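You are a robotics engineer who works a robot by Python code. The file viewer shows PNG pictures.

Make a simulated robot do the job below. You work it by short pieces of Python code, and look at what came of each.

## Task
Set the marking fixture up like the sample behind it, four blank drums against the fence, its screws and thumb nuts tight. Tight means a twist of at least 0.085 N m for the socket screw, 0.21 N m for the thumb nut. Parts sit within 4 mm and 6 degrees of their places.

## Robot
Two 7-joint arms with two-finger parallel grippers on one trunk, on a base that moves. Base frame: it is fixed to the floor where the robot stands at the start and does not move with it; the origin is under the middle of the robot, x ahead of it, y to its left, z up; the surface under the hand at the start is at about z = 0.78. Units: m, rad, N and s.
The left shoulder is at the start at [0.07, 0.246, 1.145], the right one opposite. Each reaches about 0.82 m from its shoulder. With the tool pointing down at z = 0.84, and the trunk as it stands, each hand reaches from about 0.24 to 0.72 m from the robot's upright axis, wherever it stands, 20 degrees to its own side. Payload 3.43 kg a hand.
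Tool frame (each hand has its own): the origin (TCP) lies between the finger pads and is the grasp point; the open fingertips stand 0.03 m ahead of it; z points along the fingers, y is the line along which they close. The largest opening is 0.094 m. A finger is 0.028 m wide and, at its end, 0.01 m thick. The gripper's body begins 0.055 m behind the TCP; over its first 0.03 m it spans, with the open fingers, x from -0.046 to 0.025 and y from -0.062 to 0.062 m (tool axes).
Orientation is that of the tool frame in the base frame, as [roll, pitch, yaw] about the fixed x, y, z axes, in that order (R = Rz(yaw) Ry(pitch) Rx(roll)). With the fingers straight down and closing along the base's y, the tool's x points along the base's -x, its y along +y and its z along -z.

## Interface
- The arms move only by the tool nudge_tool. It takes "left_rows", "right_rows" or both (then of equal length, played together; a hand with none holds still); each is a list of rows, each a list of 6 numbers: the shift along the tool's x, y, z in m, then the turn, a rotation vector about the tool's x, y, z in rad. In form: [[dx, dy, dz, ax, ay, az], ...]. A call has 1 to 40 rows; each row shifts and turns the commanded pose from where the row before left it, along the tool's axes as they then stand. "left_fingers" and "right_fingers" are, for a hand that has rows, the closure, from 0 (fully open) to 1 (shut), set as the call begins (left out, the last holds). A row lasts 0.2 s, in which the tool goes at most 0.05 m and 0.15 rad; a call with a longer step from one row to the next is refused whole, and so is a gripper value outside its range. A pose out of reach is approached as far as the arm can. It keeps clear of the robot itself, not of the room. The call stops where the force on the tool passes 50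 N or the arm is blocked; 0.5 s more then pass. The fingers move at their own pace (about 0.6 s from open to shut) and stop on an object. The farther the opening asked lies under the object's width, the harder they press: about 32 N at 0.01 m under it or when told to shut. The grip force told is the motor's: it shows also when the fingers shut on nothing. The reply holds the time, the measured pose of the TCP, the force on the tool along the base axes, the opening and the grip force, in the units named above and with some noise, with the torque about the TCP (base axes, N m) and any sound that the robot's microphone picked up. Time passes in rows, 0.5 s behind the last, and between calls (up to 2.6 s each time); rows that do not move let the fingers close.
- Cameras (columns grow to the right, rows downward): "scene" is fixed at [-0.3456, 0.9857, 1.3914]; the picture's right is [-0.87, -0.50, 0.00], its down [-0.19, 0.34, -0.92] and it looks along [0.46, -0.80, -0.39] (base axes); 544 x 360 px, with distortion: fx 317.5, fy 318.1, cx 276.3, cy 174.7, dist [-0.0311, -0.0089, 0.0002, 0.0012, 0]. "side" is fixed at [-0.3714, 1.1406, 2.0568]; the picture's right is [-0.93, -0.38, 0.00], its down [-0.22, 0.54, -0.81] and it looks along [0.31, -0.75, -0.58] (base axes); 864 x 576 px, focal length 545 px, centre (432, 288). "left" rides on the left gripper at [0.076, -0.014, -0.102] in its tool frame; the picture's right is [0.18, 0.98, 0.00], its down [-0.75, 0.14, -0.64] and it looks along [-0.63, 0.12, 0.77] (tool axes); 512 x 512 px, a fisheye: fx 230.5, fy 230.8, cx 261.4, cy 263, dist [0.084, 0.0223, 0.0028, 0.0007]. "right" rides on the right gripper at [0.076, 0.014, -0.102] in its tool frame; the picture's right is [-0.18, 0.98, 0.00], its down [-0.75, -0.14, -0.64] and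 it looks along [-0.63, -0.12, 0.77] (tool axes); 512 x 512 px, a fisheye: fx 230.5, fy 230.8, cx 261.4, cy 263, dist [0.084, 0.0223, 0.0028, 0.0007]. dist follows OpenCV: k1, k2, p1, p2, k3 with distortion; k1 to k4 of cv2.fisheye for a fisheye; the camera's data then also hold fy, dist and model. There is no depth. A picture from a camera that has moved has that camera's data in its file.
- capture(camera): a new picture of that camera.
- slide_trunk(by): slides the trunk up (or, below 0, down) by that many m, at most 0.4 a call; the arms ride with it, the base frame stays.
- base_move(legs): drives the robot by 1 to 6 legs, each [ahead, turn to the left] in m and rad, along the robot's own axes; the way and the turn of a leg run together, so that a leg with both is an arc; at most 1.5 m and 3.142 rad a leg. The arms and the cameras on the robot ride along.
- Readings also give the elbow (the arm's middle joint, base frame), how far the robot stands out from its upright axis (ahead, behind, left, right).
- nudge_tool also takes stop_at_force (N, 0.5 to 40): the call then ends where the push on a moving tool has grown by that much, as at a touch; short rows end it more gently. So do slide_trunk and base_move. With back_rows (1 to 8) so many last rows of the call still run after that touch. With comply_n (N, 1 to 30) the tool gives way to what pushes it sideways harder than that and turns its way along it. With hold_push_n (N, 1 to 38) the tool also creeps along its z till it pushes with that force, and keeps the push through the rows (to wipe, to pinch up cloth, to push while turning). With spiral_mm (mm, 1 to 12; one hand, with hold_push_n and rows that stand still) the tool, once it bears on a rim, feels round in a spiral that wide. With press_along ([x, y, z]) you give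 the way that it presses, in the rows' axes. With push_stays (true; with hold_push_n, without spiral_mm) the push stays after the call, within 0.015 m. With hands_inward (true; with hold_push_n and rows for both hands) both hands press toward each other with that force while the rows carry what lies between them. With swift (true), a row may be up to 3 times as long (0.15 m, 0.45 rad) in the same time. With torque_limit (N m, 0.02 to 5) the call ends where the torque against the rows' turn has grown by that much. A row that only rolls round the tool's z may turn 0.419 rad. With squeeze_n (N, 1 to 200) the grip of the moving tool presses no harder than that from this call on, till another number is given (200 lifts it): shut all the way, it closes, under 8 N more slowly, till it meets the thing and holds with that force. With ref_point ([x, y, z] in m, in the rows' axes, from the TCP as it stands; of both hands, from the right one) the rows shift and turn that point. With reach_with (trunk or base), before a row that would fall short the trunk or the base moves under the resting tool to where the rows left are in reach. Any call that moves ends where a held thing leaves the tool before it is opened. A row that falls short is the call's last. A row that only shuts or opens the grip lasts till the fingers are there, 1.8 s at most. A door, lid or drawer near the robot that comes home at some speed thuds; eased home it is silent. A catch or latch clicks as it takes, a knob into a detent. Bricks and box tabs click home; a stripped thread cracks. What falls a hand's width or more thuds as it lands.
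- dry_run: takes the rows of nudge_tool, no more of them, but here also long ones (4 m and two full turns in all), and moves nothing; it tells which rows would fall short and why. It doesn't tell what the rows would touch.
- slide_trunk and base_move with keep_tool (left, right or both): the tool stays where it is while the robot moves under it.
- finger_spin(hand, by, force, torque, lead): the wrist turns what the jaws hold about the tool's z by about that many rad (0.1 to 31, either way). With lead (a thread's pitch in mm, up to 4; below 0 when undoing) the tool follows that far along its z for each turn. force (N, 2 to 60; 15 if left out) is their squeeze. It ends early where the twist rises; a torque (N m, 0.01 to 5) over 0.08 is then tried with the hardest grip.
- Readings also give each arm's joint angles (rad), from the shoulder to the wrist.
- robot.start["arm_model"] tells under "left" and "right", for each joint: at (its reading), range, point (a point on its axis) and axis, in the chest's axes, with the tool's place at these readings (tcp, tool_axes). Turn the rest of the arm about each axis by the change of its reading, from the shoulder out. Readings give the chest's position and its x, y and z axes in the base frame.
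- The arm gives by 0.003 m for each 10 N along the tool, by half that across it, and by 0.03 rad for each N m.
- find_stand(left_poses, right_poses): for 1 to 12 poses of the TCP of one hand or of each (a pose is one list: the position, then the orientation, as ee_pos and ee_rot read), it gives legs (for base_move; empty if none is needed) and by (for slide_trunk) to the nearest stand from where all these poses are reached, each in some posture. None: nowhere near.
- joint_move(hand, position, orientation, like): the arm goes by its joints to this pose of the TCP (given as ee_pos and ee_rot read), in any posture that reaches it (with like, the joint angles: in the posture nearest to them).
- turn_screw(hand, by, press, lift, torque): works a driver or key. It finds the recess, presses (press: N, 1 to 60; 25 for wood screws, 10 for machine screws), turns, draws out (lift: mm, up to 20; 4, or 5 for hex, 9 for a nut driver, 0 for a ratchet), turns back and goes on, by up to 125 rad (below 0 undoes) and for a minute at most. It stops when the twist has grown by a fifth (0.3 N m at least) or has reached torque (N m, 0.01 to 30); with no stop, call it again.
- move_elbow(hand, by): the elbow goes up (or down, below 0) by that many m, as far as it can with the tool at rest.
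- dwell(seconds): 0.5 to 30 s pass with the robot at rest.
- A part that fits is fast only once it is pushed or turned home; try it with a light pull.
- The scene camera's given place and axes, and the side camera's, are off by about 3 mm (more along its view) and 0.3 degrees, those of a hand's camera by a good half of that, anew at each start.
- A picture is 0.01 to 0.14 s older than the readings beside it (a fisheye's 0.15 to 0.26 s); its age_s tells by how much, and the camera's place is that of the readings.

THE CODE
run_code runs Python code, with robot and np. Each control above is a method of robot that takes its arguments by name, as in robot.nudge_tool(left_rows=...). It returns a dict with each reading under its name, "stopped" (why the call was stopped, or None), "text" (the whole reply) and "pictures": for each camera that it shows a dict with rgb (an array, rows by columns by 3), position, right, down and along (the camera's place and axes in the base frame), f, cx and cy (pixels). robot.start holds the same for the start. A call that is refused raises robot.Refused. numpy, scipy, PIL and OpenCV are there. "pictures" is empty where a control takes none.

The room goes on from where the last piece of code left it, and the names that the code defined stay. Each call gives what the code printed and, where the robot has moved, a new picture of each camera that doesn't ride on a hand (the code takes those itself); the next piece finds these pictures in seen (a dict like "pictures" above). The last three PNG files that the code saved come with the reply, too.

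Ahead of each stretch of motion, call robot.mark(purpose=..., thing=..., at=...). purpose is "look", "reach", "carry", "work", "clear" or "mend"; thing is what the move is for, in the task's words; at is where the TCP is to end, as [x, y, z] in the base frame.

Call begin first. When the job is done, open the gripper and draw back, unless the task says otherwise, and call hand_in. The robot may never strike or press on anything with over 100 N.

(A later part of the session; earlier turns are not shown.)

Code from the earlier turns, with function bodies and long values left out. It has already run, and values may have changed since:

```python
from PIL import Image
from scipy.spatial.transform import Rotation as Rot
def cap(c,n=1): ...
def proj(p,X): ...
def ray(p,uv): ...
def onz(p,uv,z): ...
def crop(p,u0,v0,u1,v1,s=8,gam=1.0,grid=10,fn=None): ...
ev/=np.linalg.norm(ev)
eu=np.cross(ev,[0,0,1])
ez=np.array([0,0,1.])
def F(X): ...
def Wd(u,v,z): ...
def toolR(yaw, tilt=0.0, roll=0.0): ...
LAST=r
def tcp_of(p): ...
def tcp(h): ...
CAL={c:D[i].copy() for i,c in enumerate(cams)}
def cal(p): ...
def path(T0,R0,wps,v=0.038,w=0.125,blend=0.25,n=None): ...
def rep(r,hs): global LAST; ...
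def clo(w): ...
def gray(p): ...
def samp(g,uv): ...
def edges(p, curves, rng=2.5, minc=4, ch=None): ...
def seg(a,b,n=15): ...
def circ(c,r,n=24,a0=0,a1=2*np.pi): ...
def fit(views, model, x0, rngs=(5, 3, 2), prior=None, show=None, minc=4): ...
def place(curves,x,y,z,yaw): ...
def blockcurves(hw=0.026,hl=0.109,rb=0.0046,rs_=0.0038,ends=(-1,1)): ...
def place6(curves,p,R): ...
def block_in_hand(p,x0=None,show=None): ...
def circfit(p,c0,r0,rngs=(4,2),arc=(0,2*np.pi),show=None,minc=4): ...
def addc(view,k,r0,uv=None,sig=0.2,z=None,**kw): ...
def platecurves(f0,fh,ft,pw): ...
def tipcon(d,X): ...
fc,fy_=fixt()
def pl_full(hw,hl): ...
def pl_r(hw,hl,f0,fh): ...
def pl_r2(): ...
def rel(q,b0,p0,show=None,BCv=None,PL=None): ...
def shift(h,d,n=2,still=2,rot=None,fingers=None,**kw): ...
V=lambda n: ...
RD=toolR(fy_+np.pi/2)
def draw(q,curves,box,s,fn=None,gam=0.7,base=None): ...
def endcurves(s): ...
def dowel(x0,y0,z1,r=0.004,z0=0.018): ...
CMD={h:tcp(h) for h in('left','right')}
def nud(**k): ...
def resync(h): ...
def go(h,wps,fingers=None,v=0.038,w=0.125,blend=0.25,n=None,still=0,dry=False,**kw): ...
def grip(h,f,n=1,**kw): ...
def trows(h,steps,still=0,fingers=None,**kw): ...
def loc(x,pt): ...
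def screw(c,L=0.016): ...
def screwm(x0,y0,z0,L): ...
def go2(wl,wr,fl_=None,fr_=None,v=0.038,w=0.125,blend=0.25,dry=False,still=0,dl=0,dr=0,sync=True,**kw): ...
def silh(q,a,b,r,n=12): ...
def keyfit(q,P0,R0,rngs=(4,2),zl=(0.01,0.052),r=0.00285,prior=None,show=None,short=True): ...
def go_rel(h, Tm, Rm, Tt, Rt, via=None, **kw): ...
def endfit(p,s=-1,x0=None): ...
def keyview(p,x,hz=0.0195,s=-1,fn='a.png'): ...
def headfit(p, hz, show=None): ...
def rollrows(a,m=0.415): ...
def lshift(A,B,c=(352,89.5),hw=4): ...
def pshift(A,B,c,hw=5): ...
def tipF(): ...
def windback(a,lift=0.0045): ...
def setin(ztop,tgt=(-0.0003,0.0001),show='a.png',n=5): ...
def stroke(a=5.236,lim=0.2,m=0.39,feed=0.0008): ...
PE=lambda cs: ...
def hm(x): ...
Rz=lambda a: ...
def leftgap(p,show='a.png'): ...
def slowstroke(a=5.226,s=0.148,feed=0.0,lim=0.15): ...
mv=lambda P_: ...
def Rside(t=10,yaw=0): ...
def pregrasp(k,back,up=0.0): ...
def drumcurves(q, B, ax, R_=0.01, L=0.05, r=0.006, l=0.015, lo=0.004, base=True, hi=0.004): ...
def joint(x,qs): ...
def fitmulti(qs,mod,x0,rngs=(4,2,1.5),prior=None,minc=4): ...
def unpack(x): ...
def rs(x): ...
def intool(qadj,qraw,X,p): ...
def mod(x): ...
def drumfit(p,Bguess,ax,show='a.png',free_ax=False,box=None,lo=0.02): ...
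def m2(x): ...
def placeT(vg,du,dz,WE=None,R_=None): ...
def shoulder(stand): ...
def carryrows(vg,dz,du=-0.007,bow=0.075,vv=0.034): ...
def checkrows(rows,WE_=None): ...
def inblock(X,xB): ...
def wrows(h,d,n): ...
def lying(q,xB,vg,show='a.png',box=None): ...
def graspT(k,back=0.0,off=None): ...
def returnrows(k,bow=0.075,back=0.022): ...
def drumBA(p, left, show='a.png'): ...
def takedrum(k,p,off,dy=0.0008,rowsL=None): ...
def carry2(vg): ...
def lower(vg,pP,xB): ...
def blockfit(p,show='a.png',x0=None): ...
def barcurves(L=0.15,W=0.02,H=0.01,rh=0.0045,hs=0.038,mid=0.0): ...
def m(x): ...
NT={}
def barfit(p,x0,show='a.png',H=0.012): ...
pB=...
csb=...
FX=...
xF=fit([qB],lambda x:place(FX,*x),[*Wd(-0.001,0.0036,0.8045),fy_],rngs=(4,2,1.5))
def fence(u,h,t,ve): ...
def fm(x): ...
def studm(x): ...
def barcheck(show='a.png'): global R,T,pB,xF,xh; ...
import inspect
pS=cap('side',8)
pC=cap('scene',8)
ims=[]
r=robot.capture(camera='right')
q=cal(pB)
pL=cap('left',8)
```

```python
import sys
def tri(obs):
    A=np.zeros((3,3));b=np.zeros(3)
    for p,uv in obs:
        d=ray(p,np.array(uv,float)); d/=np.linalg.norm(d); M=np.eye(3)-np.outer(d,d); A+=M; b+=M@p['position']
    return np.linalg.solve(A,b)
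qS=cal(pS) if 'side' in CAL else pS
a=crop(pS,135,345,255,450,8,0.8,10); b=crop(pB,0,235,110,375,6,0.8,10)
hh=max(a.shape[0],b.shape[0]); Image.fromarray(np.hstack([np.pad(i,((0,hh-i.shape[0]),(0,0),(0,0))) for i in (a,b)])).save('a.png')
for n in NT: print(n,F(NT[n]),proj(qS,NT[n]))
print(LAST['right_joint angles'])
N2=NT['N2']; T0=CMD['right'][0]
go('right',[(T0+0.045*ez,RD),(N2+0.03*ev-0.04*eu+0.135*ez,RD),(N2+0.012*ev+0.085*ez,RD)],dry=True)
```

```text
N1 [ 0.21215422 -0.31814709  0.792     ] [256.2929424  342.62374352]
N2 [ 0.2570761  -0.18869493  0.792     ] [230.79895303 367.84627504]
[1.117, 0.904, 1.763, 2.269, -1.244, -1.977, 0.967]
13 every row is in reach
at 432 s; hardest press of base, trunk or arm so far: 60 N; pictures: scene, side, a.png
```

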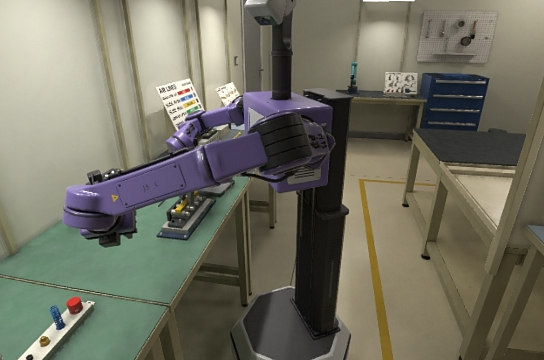

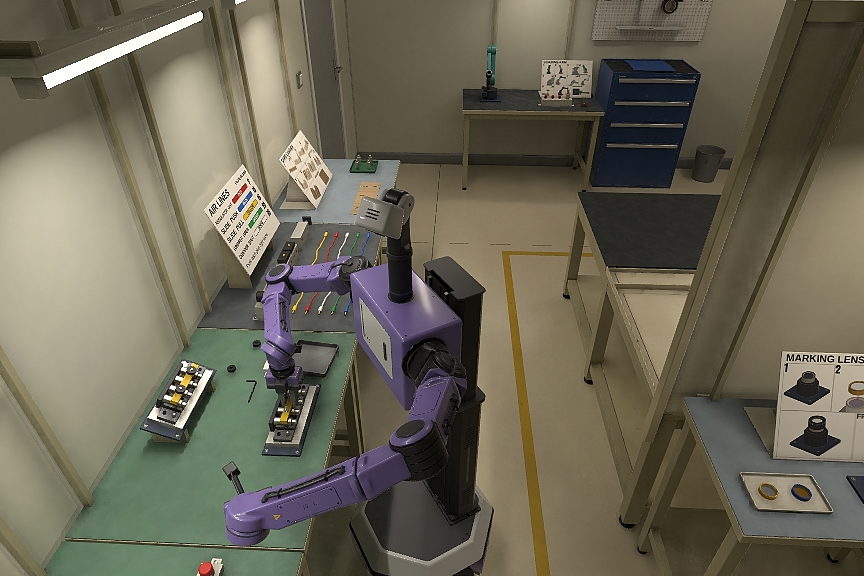

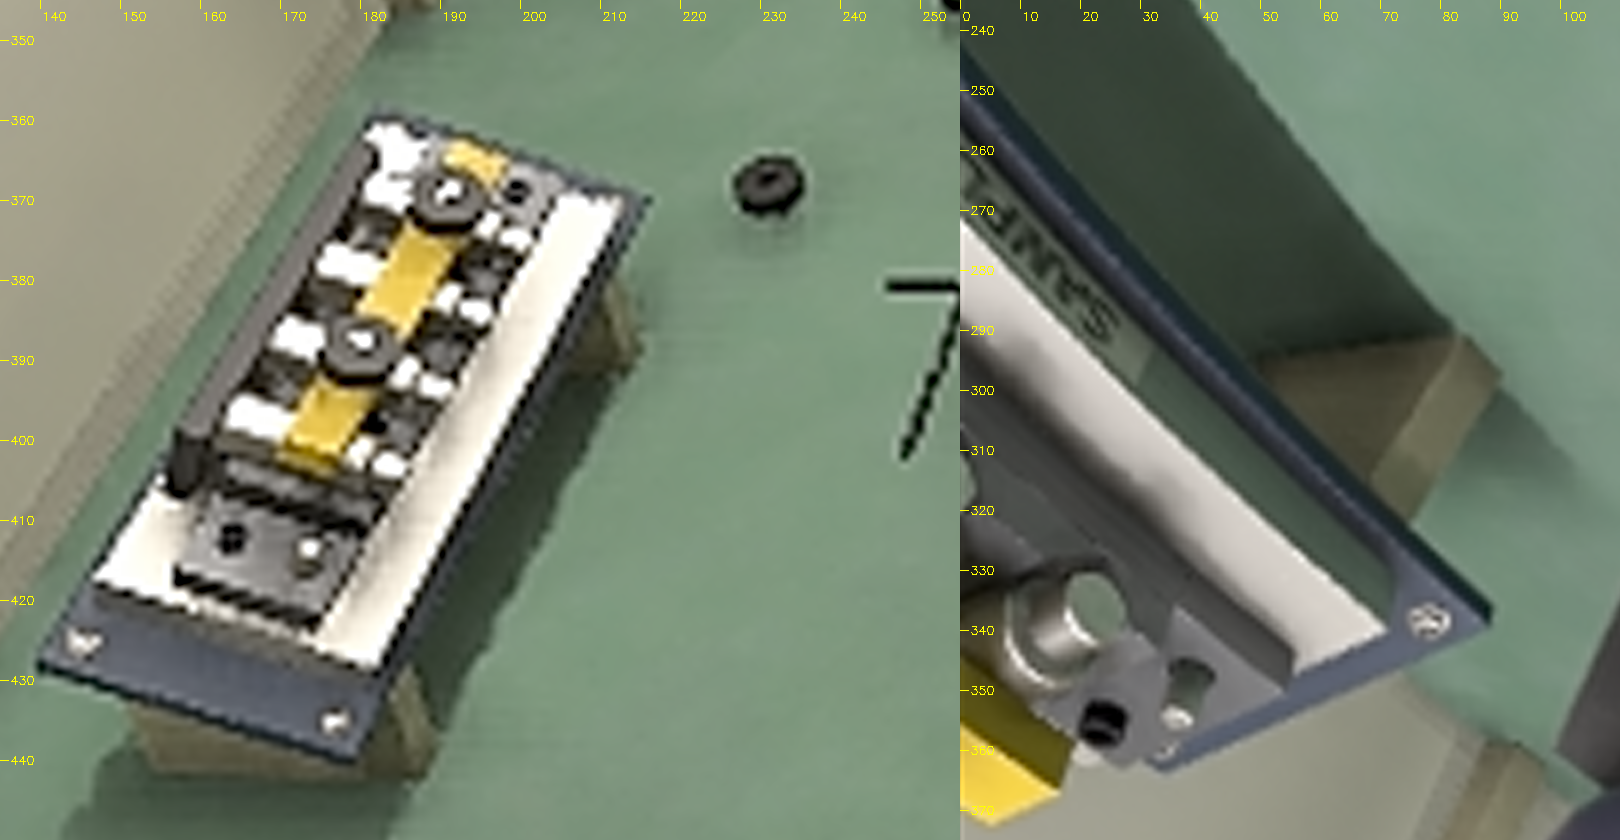

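```python
c1=tri([(qS,(179,439.5)),(cal(pB),(88.5,338.5))]); print(F(c1))
c2=tri([(qS,(139.8,428)),(cal(pB),(34,363))]); print(F(c2))
print(F(onz(qS,np.array([216.5,369.8]),c1[2])),F(onz(qS,np.array([182,359.5]),c2[2])))
```

```text
[0.27727455 0.14172953 0.83315577]
[0.37499808 0.14257846 0.87880139]
[ 0.2757888  -0.1356585   0.83315577] [ 0.37363911 -0.12961499  0.87880139]
at 432 s; hardest press of base, trunk or arm so far: 60 N; pictures: none, as the robot has not moved
```

```python
RN=RD@Rot.from_euler('z',0.44).as_matrix()
T0=CMD['right'][0].copy(); xn=RN[:,0]
M=N2-0.014*xn+0.078*ez
robot.mark(purpose='clear',thing='clamp bar',at=[float(x) for x in T0+0.045*ez])
rows=[[0.]*6]*2+path(T0,CMD['right'][1],[(T0+0.05*ez,RD),(N2-0.045*eu+0.02*ev+0.135*ez,RN),(M,RN)],v=0.036,blend=0.3)+[[0.]*6]*2
T,R=CMD['right']
for row in rows:
    T=T+R@np.array(row[:3]); R=R@Rot.from_rotvec(row[3:]).as_matrix(); print(F(T).round(3),end=' ')
```

```text
[-0.001  0.002  0.875] [-0.001  0.002  0.875] [-0.001  0.002  0.882] [-0.001  0.002  0.902] [ 0.01  -0.006  0.923] [ 0.035 -0.027  0.925] [ 0.062 -0.048  0.926] [ 0.089 -0.07   0.926] [ 0.116 -0.092  0.926] [ 0.143 -0.113  0.926] [ 0.17  -0.135  0.927] [ 0.197 -0.156  0.926] [ 0.222 -0.169  0.915] [ 0.245 -0.173  0.89 ] [ 0.258 -0.175  0.875] [ 0.263 -0.176  0.87 ] [ 0.263 -0.176  0.87 ] [ 0.263 -0.176  0.87 ]
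at 432 s; hardest press of base, trunk or arm so far: 60 N; pictures: none, as the robot has not moved
```

```python
up=T0+0.042*ez
robot.mark(purpose='clear',thing='clamp bar',at=[float(x) for x in up])
r=nud(right_rows=[[0.]*6]*2+path(T0,CMD['right'][1],[(up,RD)]),right_fingers=clo(0.030))
pU=cap('right',4)
robot.mark(purpose='reach',thing='thumb nut',at=[float(x) for x in M])
r=go('right',[(N2-0.045*eu+0.02*ev+0.135*ez,RN),(M,RN)],fingers=clo(0.046),v=0.036,blend=0.4,still=2)
pN=cap('right',10); q=cal(pN)
Image.fromarray(np.clip(pN['rgb'],0,255).astype(np.uint8)).resize((1024,1024),Image.BICUBIC).save('b.png')
u,v=proj(q,N2); print(u,v); crop(q,int(u)-35,int(v)-35,int(u)+35,int(v)+35,12,0.55,10,'a.png')
crop(pU,170,60,330,300,4,0.8,20,'c.png')
```

```text
t=433.8 stopped=None
 right F=[-0.0013  0.0031  0.9155] z=[ 0.003  0.001 -1.   ] x=[ 0.003 -1.    -0.001] f=[-0.3  0.7 -0.3] tq=[0.01, -0.01, -0.01] w=0.0304 grip=0.0 q=[1.25, 0.915, 1.766, 2.299, -1.08, -2.032, 1.021]
  >> right joints allow a turn about the tool's z of: [2.094, -4.363]
  >> hardest press of base, trunk or arm so far: 60 N
  >> stops so far: 1
  err right [-0.   0.7 -1.4] [ 2.9 -0.6 -2.5]
t=436.9 stopped=None
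 right F=[ 0.2617 -0.1742  0.8701] z=[-0.004  0.005 -1.   ] x=[-0.428 -0.904 -0.003] f=[ 0.  -0.5  0.5] tq=[0.01, -0.03, 0.01] w=0.0466 grip=0.0 q=[1.068, 1.29, 1.927, 1.66, -1.171, -1.749, 0.323]
  >> right joints allow a turn about the tool's z of: [2.618, -3.316]
  >> hardest press of base, trunk or arm so far: 60 N
  >> stops so far: 1
  err right [-1.4  1.8  0.1] [-5.9 -2.9  3.2]
251.9168612185873 178.04398996225103
at 437 s; hardest press of base, trunk or arm so far: 60 N; pictures: scene, side, b.png, a.png, c.png
```

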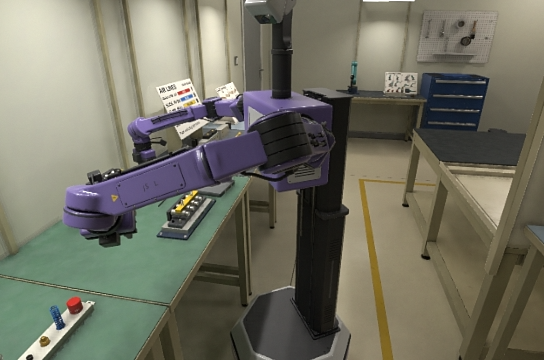

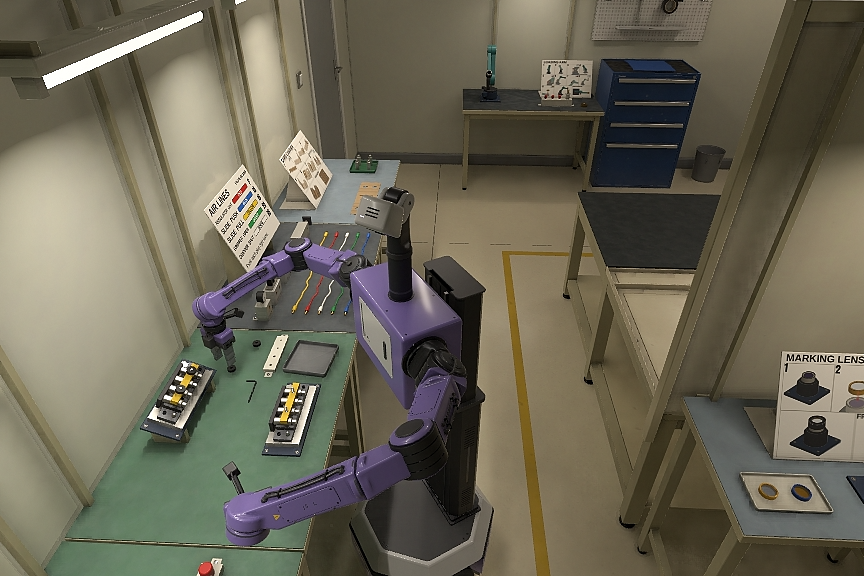

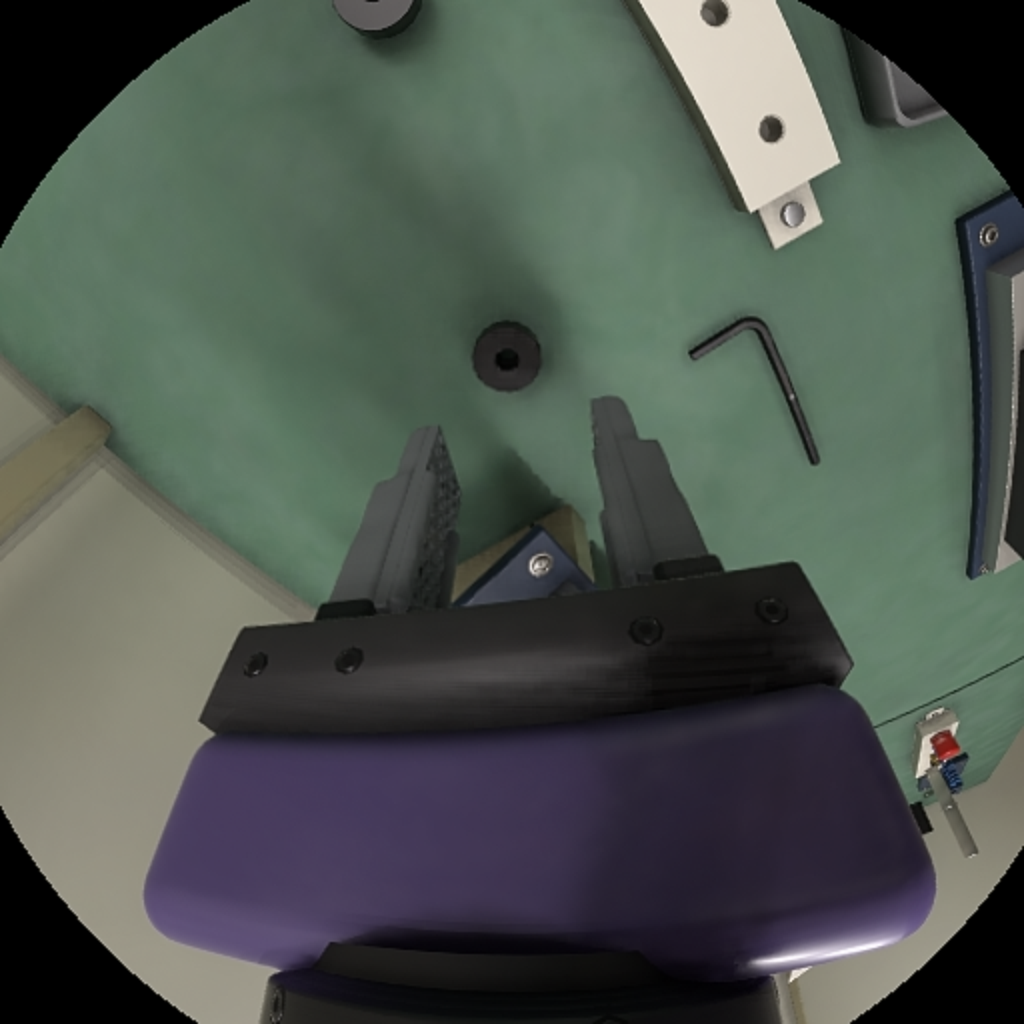

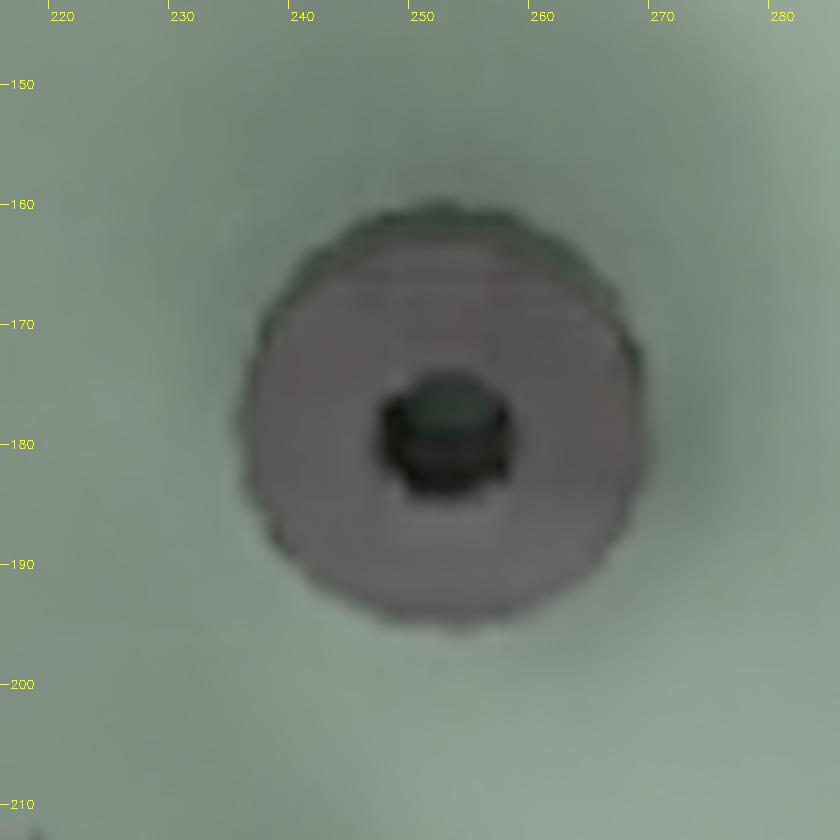

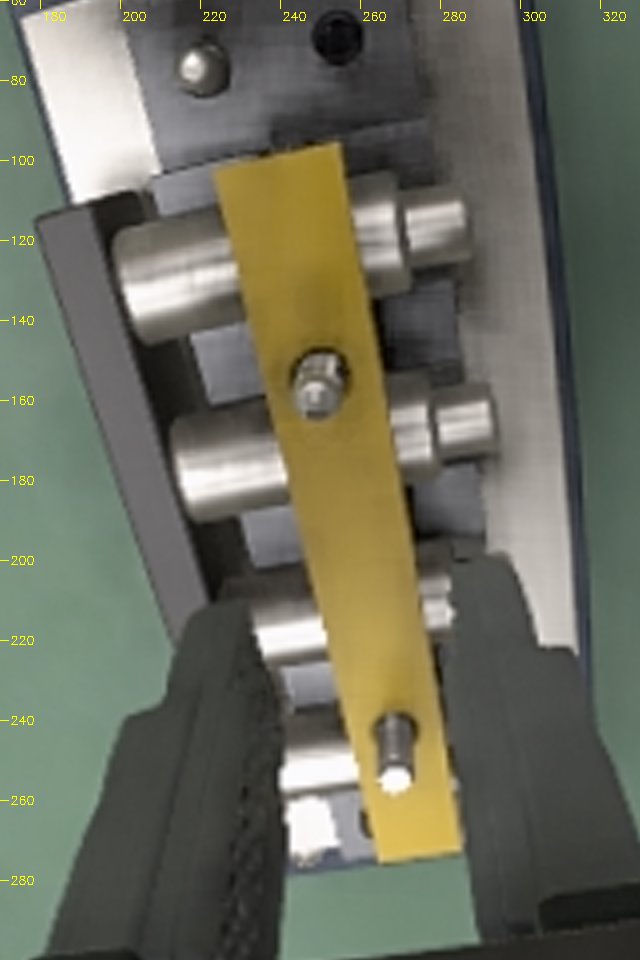

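```python
q=cal(pN); T,R=tcp_of(pN)
ac=np.arctan2(*(q['position']-N2)[[1,0]])
def nutm(x,zt):
    return [circ((x[0],x[1],zt),x[2],40),circ((x[0],x[1],zt),x[3],16),circ((x[0],x[1],zt-x[4]),x[2],14,ac-0.9,ac+0.9)]
for zt in (0.790,0.793,0.796):
    c0=onz(q,np.array([253.1,179.1]),zt)
    x=fit([q],lambda x:nutm(x,zt),[c0[0],c0[1],0.0138,0.0047,0.008],rngs=(2,1.5),show='a.png',minc=2); print(zt,F(np.r_[x[:2],zt]).round(4),x[2:].round(4),(R.T@(np.r_[x[:2],zt]-T)).round(4))
    # depth of hole: far-side bottom edge
    d=ray(q,np.array([253.4,178.9])); 
    for z in (0.778,0.780,0.782): print('   ',z,np.linalg.norm(onz(q,np.array([253.4,178.9]),z)[:2]-x[:2]).round(4))
crop(q,160,0,220,30,14,0.6,10,'b.png')
```

```text
fit rms px 0.24 n 69
0.79 [ 0.2576 -0.1867  0.79  ] [0.0141 0.0048 0.0075] [ 0.0133 -0.0021  0.0801]
    0.778 0.0038
    0.78 0.0031
    0.782 0.0024
fit rms px 0.26 n 70
0.793 [ 0.2569 -0.1875  0.793 ] [0.0139 0.0047 0.0072] [ 0.0143 -0.0018  0.0771]
    0.778 0.0049
    0.78 0.0042
    0.782 0.0034
fit rms px 0.28 n 70
0.796 [ 0.2561 -0.1883  0.796 ] [0.0137 0.0046 0.0068] [ 0.0154 -0.0015  0.0741]
    0.778 0.006
    0.78 0.0053
    0.782 0.0045
at 437 s; hardest press of base, trunk or arm so far: 60 N; pictures: a.png, b.png
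```

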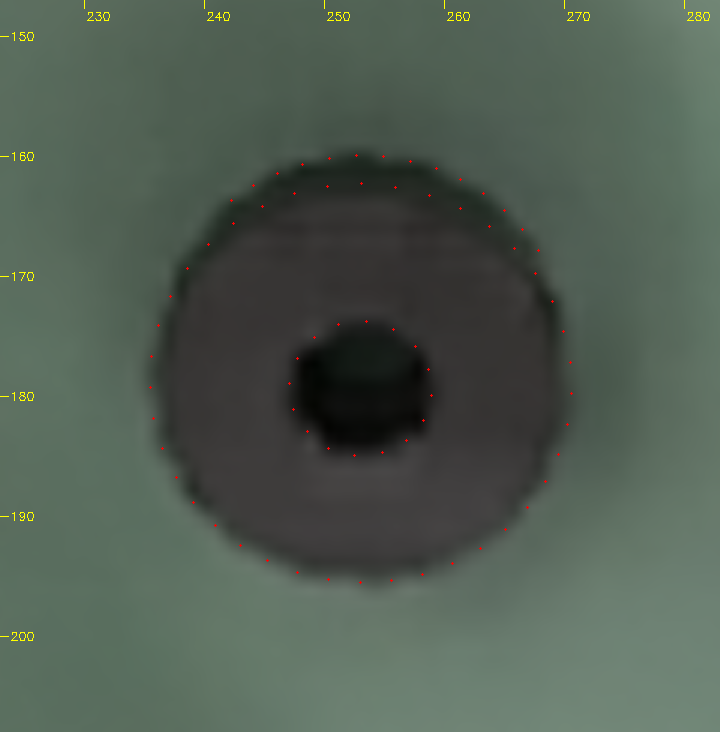

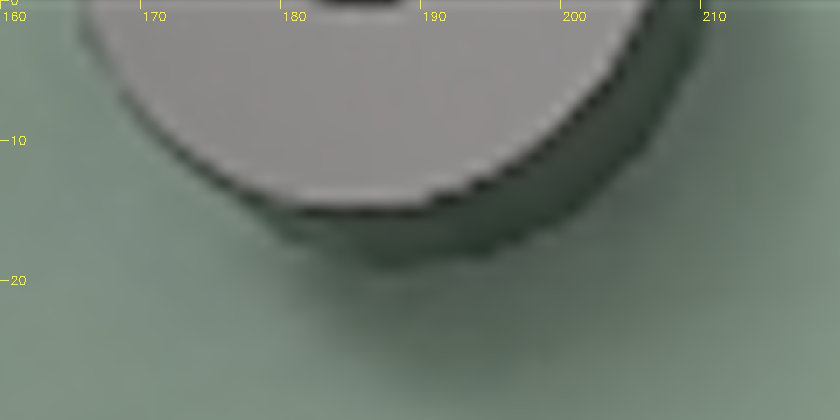

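```python
zt=0.794; c0=onz(q,np.array([253.1,179.1]),zt)
x=fit([q],lambda x:nutm(x,zt),[c0[0],c0[1],0.0138,0.0047,0.008],rngs=(2,1.5),minc=2); cN=np.r_[x[:2],zt]
G=cN-RN@np.array([0,0.0016,0]); G[2]=0.8135
robot.mark(purpose='reach',thing='thumb nut',at=[float(a) for a in G])
r=go('right',[(G+0.022*ez,RN),(G,RN)],v=0.025,still=2,squeeze_n=200)
pG=cap('right',8); q=cal(pG); T,R=tcp_of(pG)
ac=np.arctan2(*(q['position']-cN)[[1,0]])
x2=fit([q],lambda x:nutm(x,zt),x,rngs=(4,2,1.5),show='a.png',minc=2); print(F(np.r_[x2[:2],zt]).round(4),x2[2:].round(4),(R.T@(np.r_[x2[:2],zt]-T)).round(4))
crop(q,190,160,330,290,7,0.6,10,'b.png')
```

```text
fit rms px 0.28 n 70
t=438.4 stopped=None
 right F=[ 0.259  -0.1884  0.8143] z=[-0.003  0.004 -1.   ] x=[-0.428 -0.904 -0.002] f=[ 0.5  0.2 -0.4] tq=[0.02, 0.01, -0.01] w=0.0466 grip=0.1 q=[0.997, 1.286, 1.859, 1.62, -1.276, -1.564, 0.222]
  >> right joints allow a turn about the tool's z of: [2.793, -3.142]
  >> hardest press of base, trunk or arm so far: 60 N
  >> stops so far: 1
  err right [0.9 0.1 0.8] [-4.3 -2.2  2.7]
fit rms px 0.17 n 70
[ 0.2557 -0.1884  0.794 ] [0.0138 0.0047 0.0091] [0.0015 0.0028 0.0203]
at 438 s; hardest press of base, trunk or arm so far: 60 N; pictures: scene, side, a.png, b.png
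```

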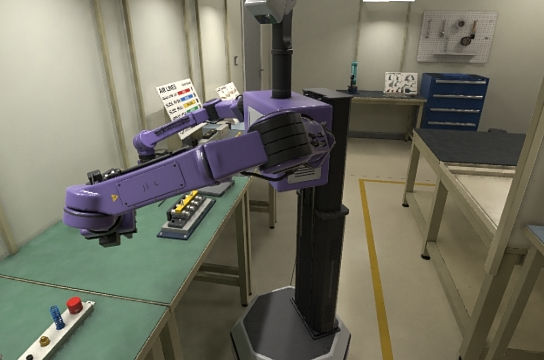

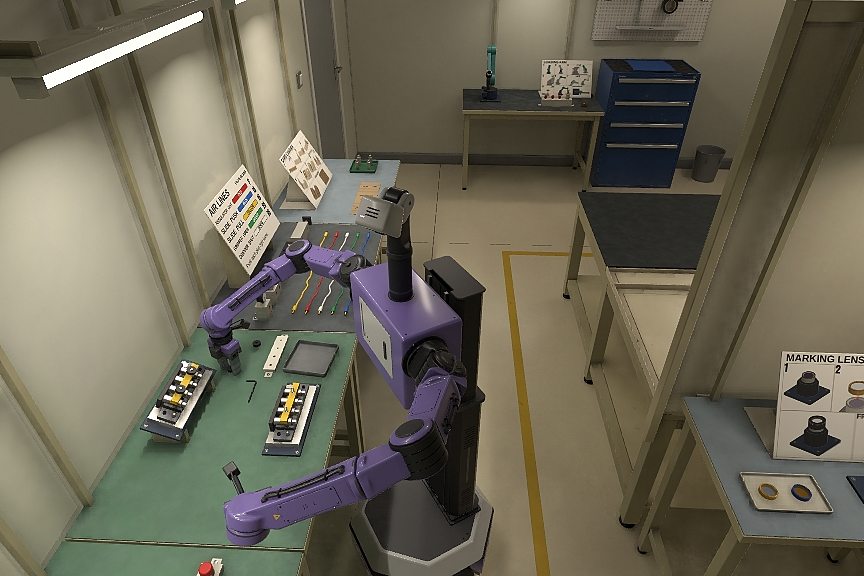

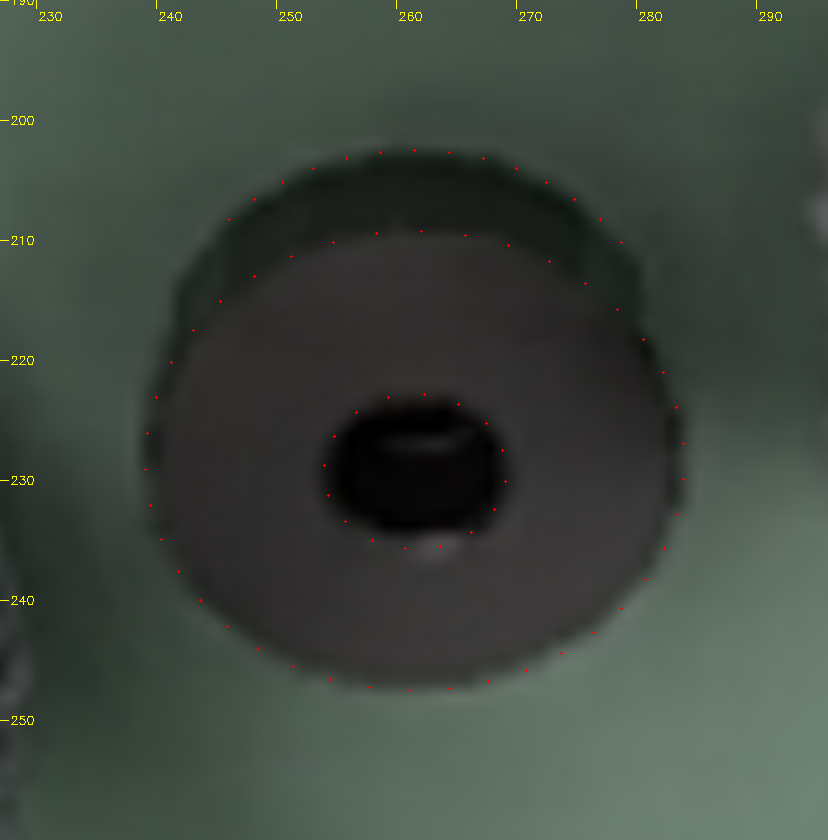

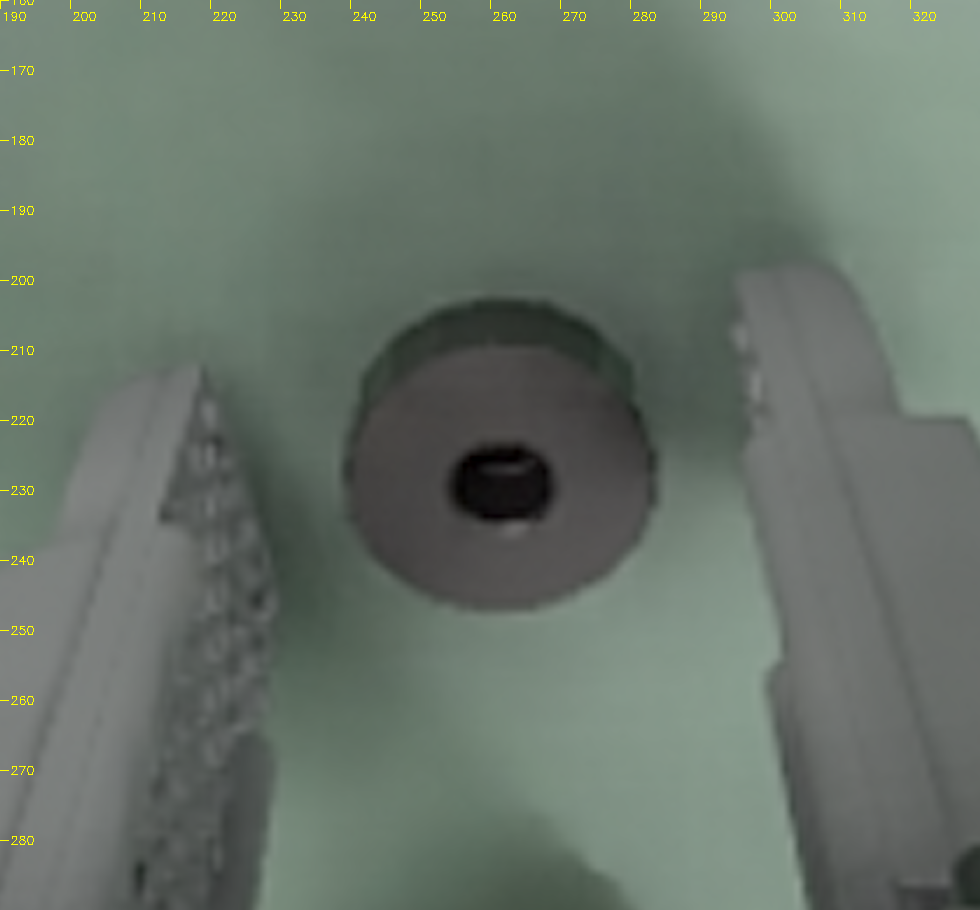

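```python
xx=fit([cal(pN),cal(pG)],lambda x:nutm(x,x[5]),np.r_[x2,0.793],rngs=(3,2,1.5),minc=2); cN=np.array([xx[0],xx[1],xx[5]]); print(F(cN).round(4),xx[2:5].round(4),(R.T@(cN-T)).round(4))
d=R.T@(cN-T); dx=float(np.clip(d[0],-0.001,0.001)); dy=float(d[1]-0.0016)
robot.mark(purpose='reach',thing='thumb nut',at=[float(a) for a in T+R@np.array([dx,dy,0.0012])])
r=nud(right_rows=[[dx,dy,0.0012,0,0,0]]+[[0.]*6]*3,right_fingers=clo(0.014))
pH=cap('right',8); q=cal(pH); T,R=tcp_of(pH)
crop(q,210,180,310,270,10,0.55,10,'b.png')
```

```text
fit rms px 0.38 n 140
[ 0.2573 -0.1865  0.7899] [0.0143 0.0047 0.0091] [-0.0009  0.0022  0.0245]
t=439.4 stopped=None
 right F=[ 0.2586 -0.1878  0.8134] z=[ 0.    -0.005 -1.   ] x=[-0.426 -0.905  0.005] f=[-0.9  0.3  0.2] tq=[0.01, -0.01, 0.04] w=0.0263 grip=32.2 q=[1.0, 1.279, 1.855, 1.618, -1.283, -1.573, 0.232]
  >> right joints allow a turn about the tool's z of: [2.793, -3.142]
  >> hardest press of base, trunk or arm so far: 60 N
  >> stops so far: 1
  err right [ 0.3 -0.4  0.7] [3.2 5.3 0.5]
at 439 s; hardest press of base, trunk or arm so far: 60 N; pictures: scene, side, b.png
```

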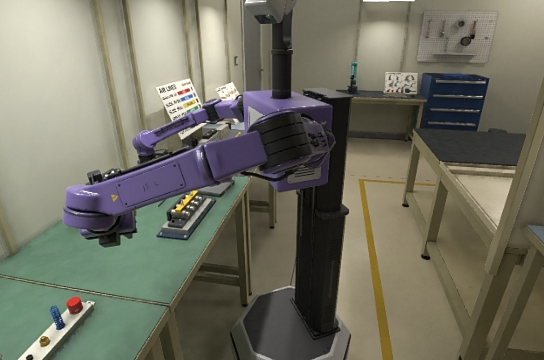

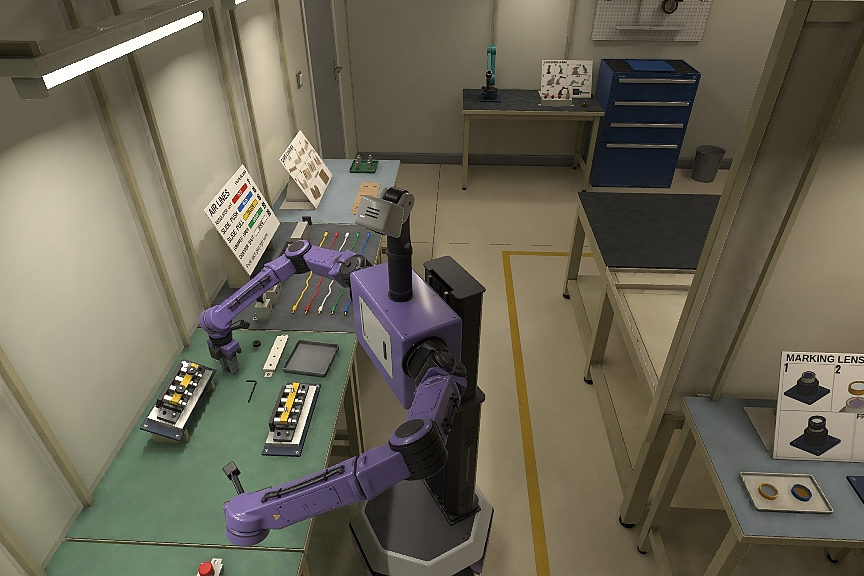

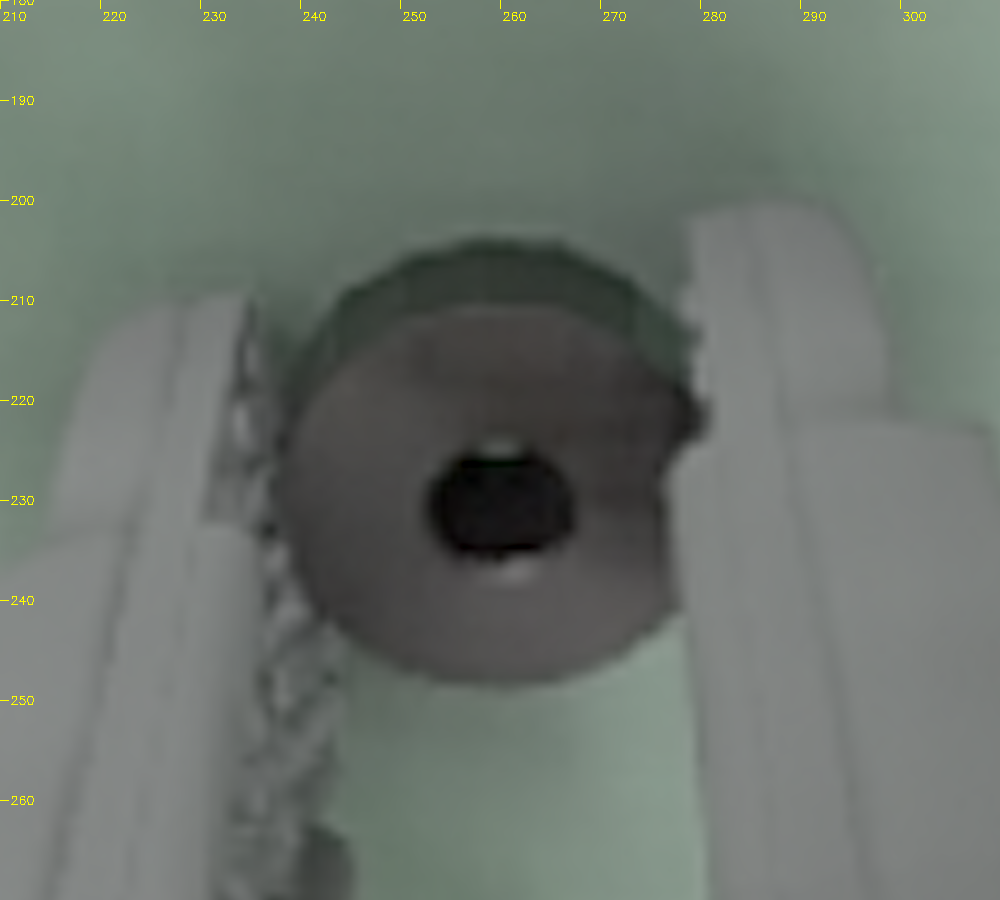

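```python
def nutinhand(p,z0=0.0212,show=None):
    q=cal(p); T,R=tcp_of(p)
    def m(x):
        def c(z,r,n,a0,a1):
            X,_=circ((x[0],x[1],z),r,n,a0,a1); a=np.linspace(a0,a1,n)
            return ((X@R.T)+T,_ if _ is None or np.ndim(_)==0 else _@R.T if np.shape(_)[-1]==3 else _)
        return [c(x[2],0.014,16,-0.9,0.9),c(x[2],0.014,16,np.pi-0.9,np.pi+0.9),c(x[2],x[3],16,0,2*np.pi),c(x[2]+x[4],0.014,14,-0.8,0.8),c(x[2],0.014,8,-np.pi/2-0.5,-np.pi/2+0.5)]
    return fit([q],m,[0,0.0016,z0,0.0046,0.009],rngs=(3,2,1.5),prior=[0.01,0.01,0.0007,0.001,0.003],show=show,minc=2)
xn_=nutinhand(pH,show='a.png'); print(xn_.round(4))
qU=cal(pU); xU=fit([qU],lambda x:place(FX,*x),xF,rngs=(4,2,1.5)); print(F(xU[:3]).round(4),xU[3]-fy_)
for z in (0.066,0.068,0.070):
    a=onz(qU,np.array([249.0,159.3]),xU[2]+z); b=onz(qU,np.array([268.6,254.3]),xU[2]+z); print(z,inblock(a,xU).round(4),inblock(b,xU).round(4))
o=np.hstack([crop(qU,235,140,265,170,20,0.9,5),crop(qU,254,235,284,265,20,1.2,5)]); Image.fromarray(o).save('b.png')
```

```text
fit rms px 0.26 n 75
[0.0004 0.0016 0.0209 0.0047 0.0091]
fit rms px 0.29 n 121
[-0.0023  0.0023  0.8036] -2.0039497519552807e-05
0.066 [-0.0005 -0.0378  0.066 ] [-0.0001  0.0389  0.066 ]
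0.068 [-0.0007 -0.0383  0.068 ] [-0.0003  0.0374  0.068 ]
0.07 [-0.0009 -0.0388  0.07  ] [-0.0006  0.0358  0.07  ]
at 439 s; hardest press of base, trunk or arm so far: 60 N; pictures: a.png, b.png
```

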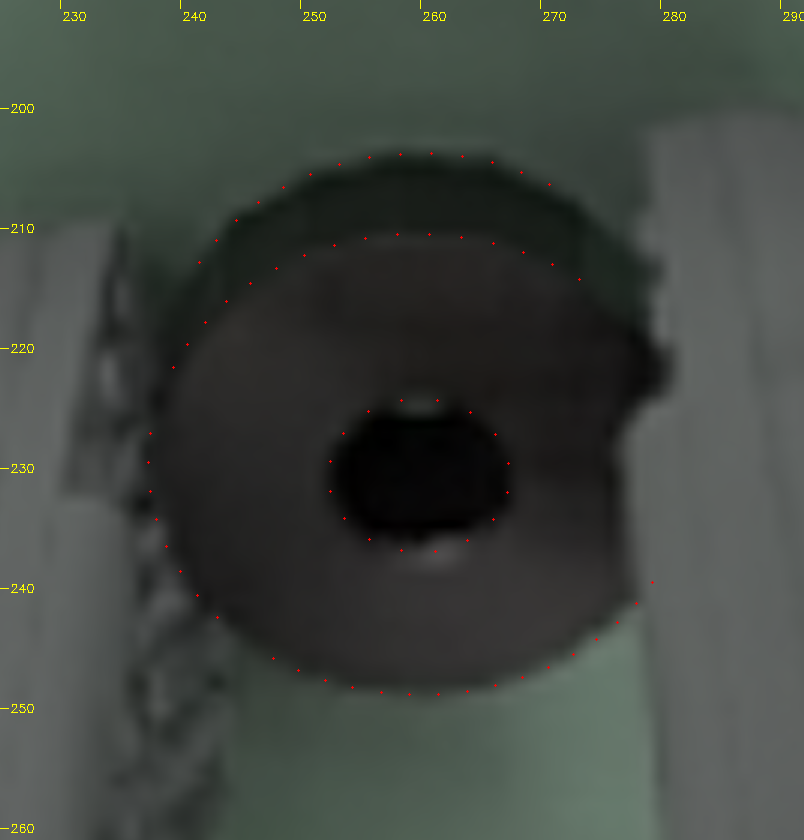

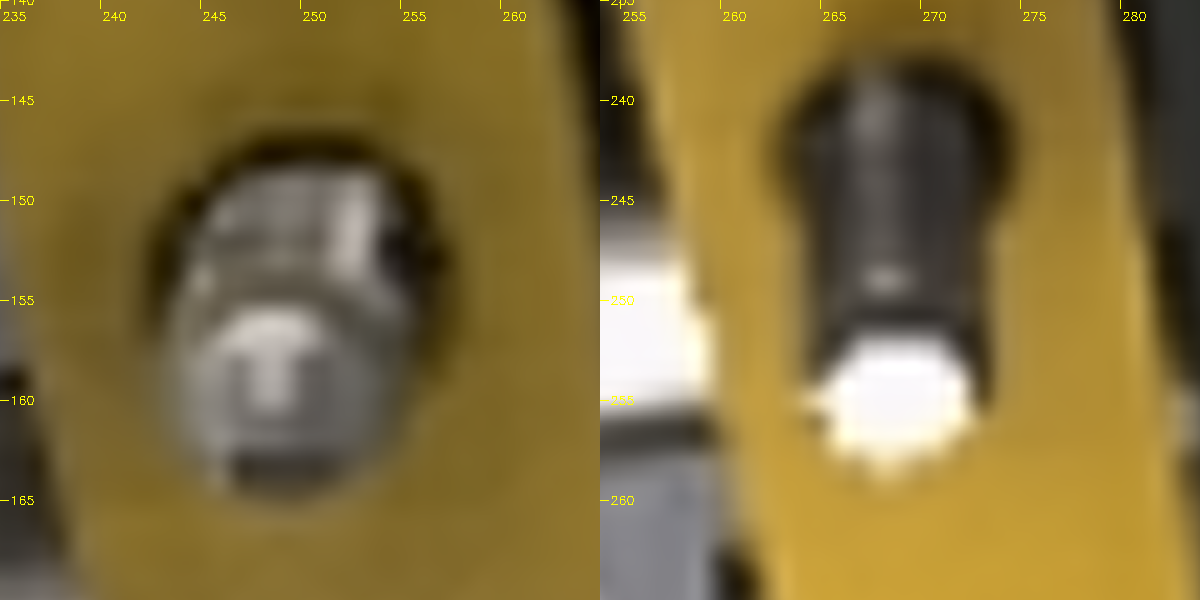

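```python
NH=np.array([xn_[0],xn_[1],0.033])
def studw(xB,s): return place([(np.array([[-0.0005,s*0.038,0.0683]]),np.array([[1.,0,0]]))],*xB)[0][0][0]
S=studw(xU,1); H=S-RD@NH+0.008*ez; print(F(S),F(H))
T0=CMD['right'][0].copy()
wps=[(T0+0.075*ez-0.008*eu,RN),(Wd(0.18,-0.125,0.935),RN),(H+0.03*ez+0.03*eu-0.02*ev,RD),(H,RD)]
rows=path(T0,CMD['right'][1],wps,v=0.036,blend=0.45)
T,R=CMD['right']
for row in rows:
    T=T+R@np.array(row[:3]); R=R@Rot.from_rotvec(row[3:]).as_matrix(); print(F(T).round(3),end=' ')
print(robot.dry_run(right_rows=rows)['text'])
robot.mark(purpose='carry',thing='thumb nut',at=[float(a) for a in H])
r=nud(right_rows=rows+[[0.]*6]*2)
pV=cap('right',10); q=cal(pV); T,R=tcp_of(pV)
xn_=nutinhand(pV); print(xn_.round(4))
xV=fit([q],lambda x:place(FX,*x),xU,rngs=(4,2,1.5)); print(F(xV[:3]).round(4),xV[3]-fy_)
draw(q,place(FX+[circ((-0.0005,-0.038,0.0683),0.00285,14),circ((-0.0005,0.038,0.050),0.0052,14),circ((-0.0005,-0.038,0.050),0.0052,14)],*xV),(170,10,320,260),4,'a.png')
crop(q,225,175,295,255,12,0.6,10,'b.png')
```

```text
[-0.0027955   0.04027052  0.87193273] [-0.00122545  0.04068832  0.91293273]
[ 0.258 -0.188  0.82 ] [ 0.255 -0.187  0.841] [ 0.25  -0.185  0.873] [ 0.235 -0.174  0.897] [ 0.213 -0.154  0.913] [ 0.189 -0.133  0.927] [ 0.165 -0.11   0.935] [ 0.14  -0.086  0.937] [ 0.115 -0.062  0.938] [ 0.09  -0.038  0.94 ] [ 0.065 -0.014  0.941] [0.04  0.009 0.94 ] [0.017 0.028 0.929] [0.003 0.038 0.917] [-0.001  0.041  0.913] every row is in reach
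t=442.9 stopped=None
 right F=[5.000e-04 3.940e-02 9.119e-01] z=[-0.002 -0.003 -1.   ] x=[-0.002 -1.     0.003] f=[ 0.1 -0.3  0.1] tq=[0.0, 0.0, 0.0] w=0.0263 grip=31.9 q=[1.257, 0.775, 1.754, 2.18, -1.087, -2.049, 1.052]
  >> right joints allow a turn about the tool's z of: [2.094, -4.363]
  >> hardest press of base, trunk or arm so far: 60 N
  >> stops so far: 1
  err right [ 1.8 -1.3 -1. ] [-2.2  2.9  3.1]
fit rms px 0.25 n 75
[-0.0016  0.001   0.0235  0.005   0.0104]
fit rms px 0.22 n 112
[-0.0031  0.0015  0.8022] -0.003491556220934111
at 443 s; hardest press of base, trunk or arm so far: 60 N; pictures: scene, side, a.png, b.png
```

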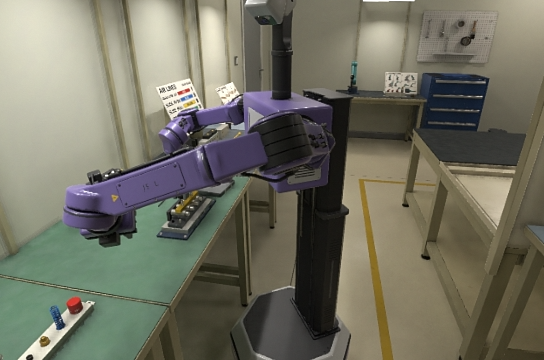

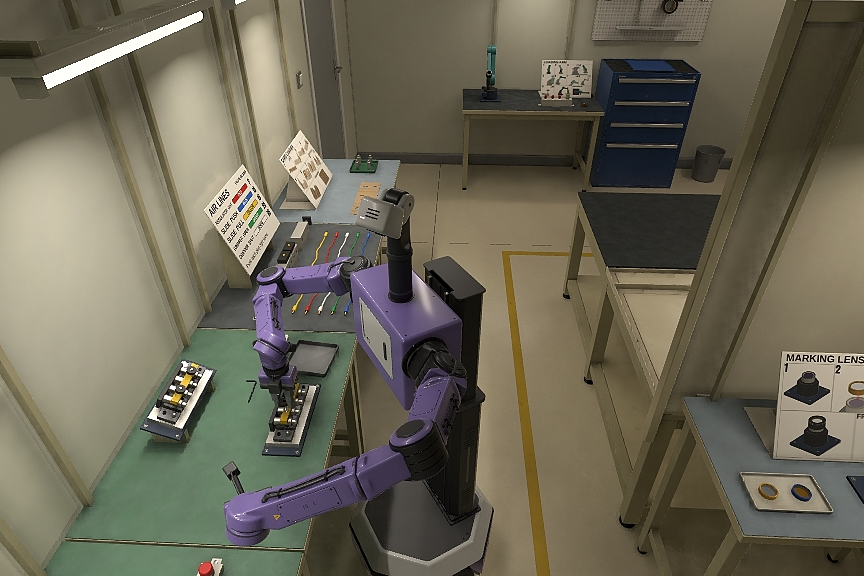

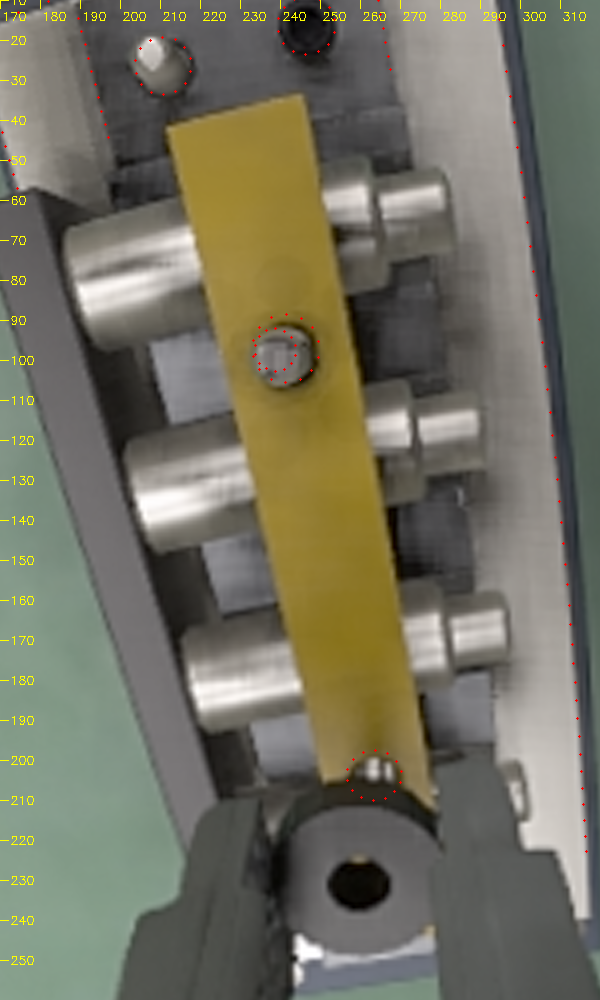

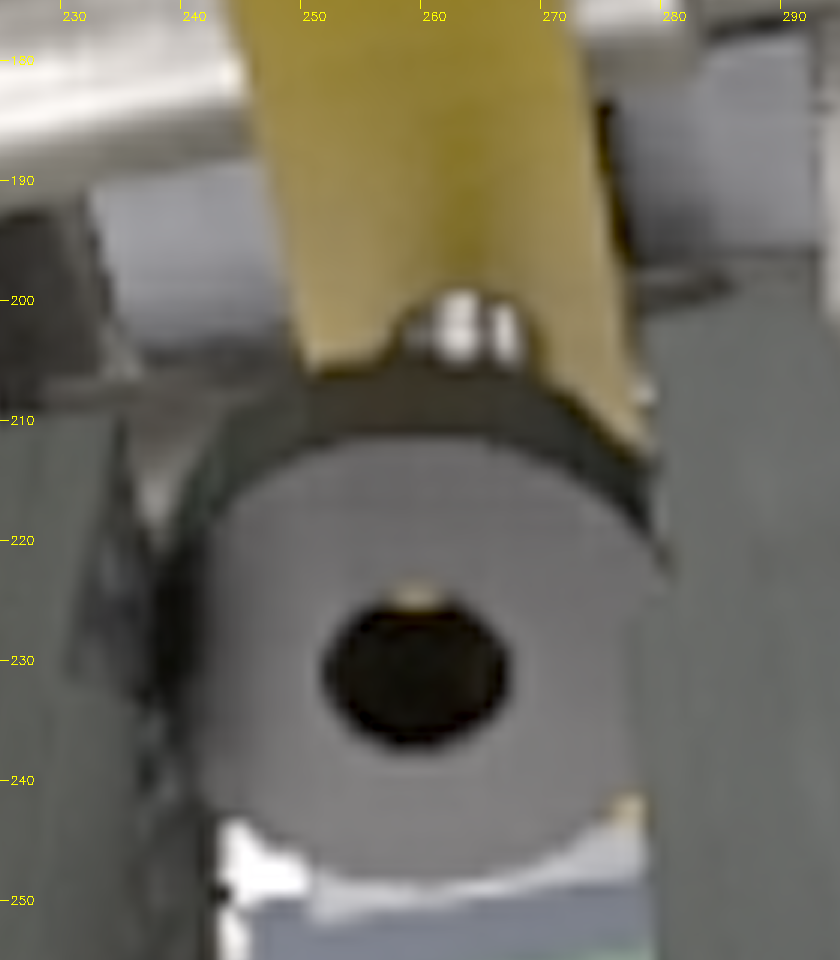

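```python
NH=np.array([0.0003,0.0016,0.0345])
cR,rr=circfit(q,onz(q,np.array([240.6,98.9]),xV[2]+0.066),0.004,rngs=(2,1.5),show='a.png'); print(inblock(cR,xV).round(4),rr)
hl=onz(q,np.array([263.4,203.0]),xV[2]+0.052); print('left stud base side',inblock(hl,xV).round(4))
hl=onz(q,np.array([263.2,199.2]),xV[2]+0.050); print('left hole near edge',inblock(hl,xV).round(4))
xb=fit([q],lambda x:place(csb,*x),[*place([(np.array([[0,0,0.05]]),np.array([[1.,0,0]]))],*xV)[0][0][0],fy_],rngs=(3,2,1.5),show='b.png'); print('bar',inblock(xb[:3],xV).round(4),np.degrees(xb[3]-xV[3]))
print('nut in block',inblock(T+R@NH,xV).round(4))
```

```text
fit rms px 0.31 n 32
[-0.0013 -0.037   0.066 ] 0.003874928982449039
left stud base side [-0.0007  0.0364  0.052 ]
left hole near edge [-0.001   0.0342  0.05  ]
fit rms px 0.28 n 69
bar [-0.0006  0.0013  0.0502] 0.03846342156388641
nut in block [0.0019 0.0375 0.0752]
at 443 s; hardest press of base, trunk or arm so far: 60 N; pictures: a.png, b.png
```

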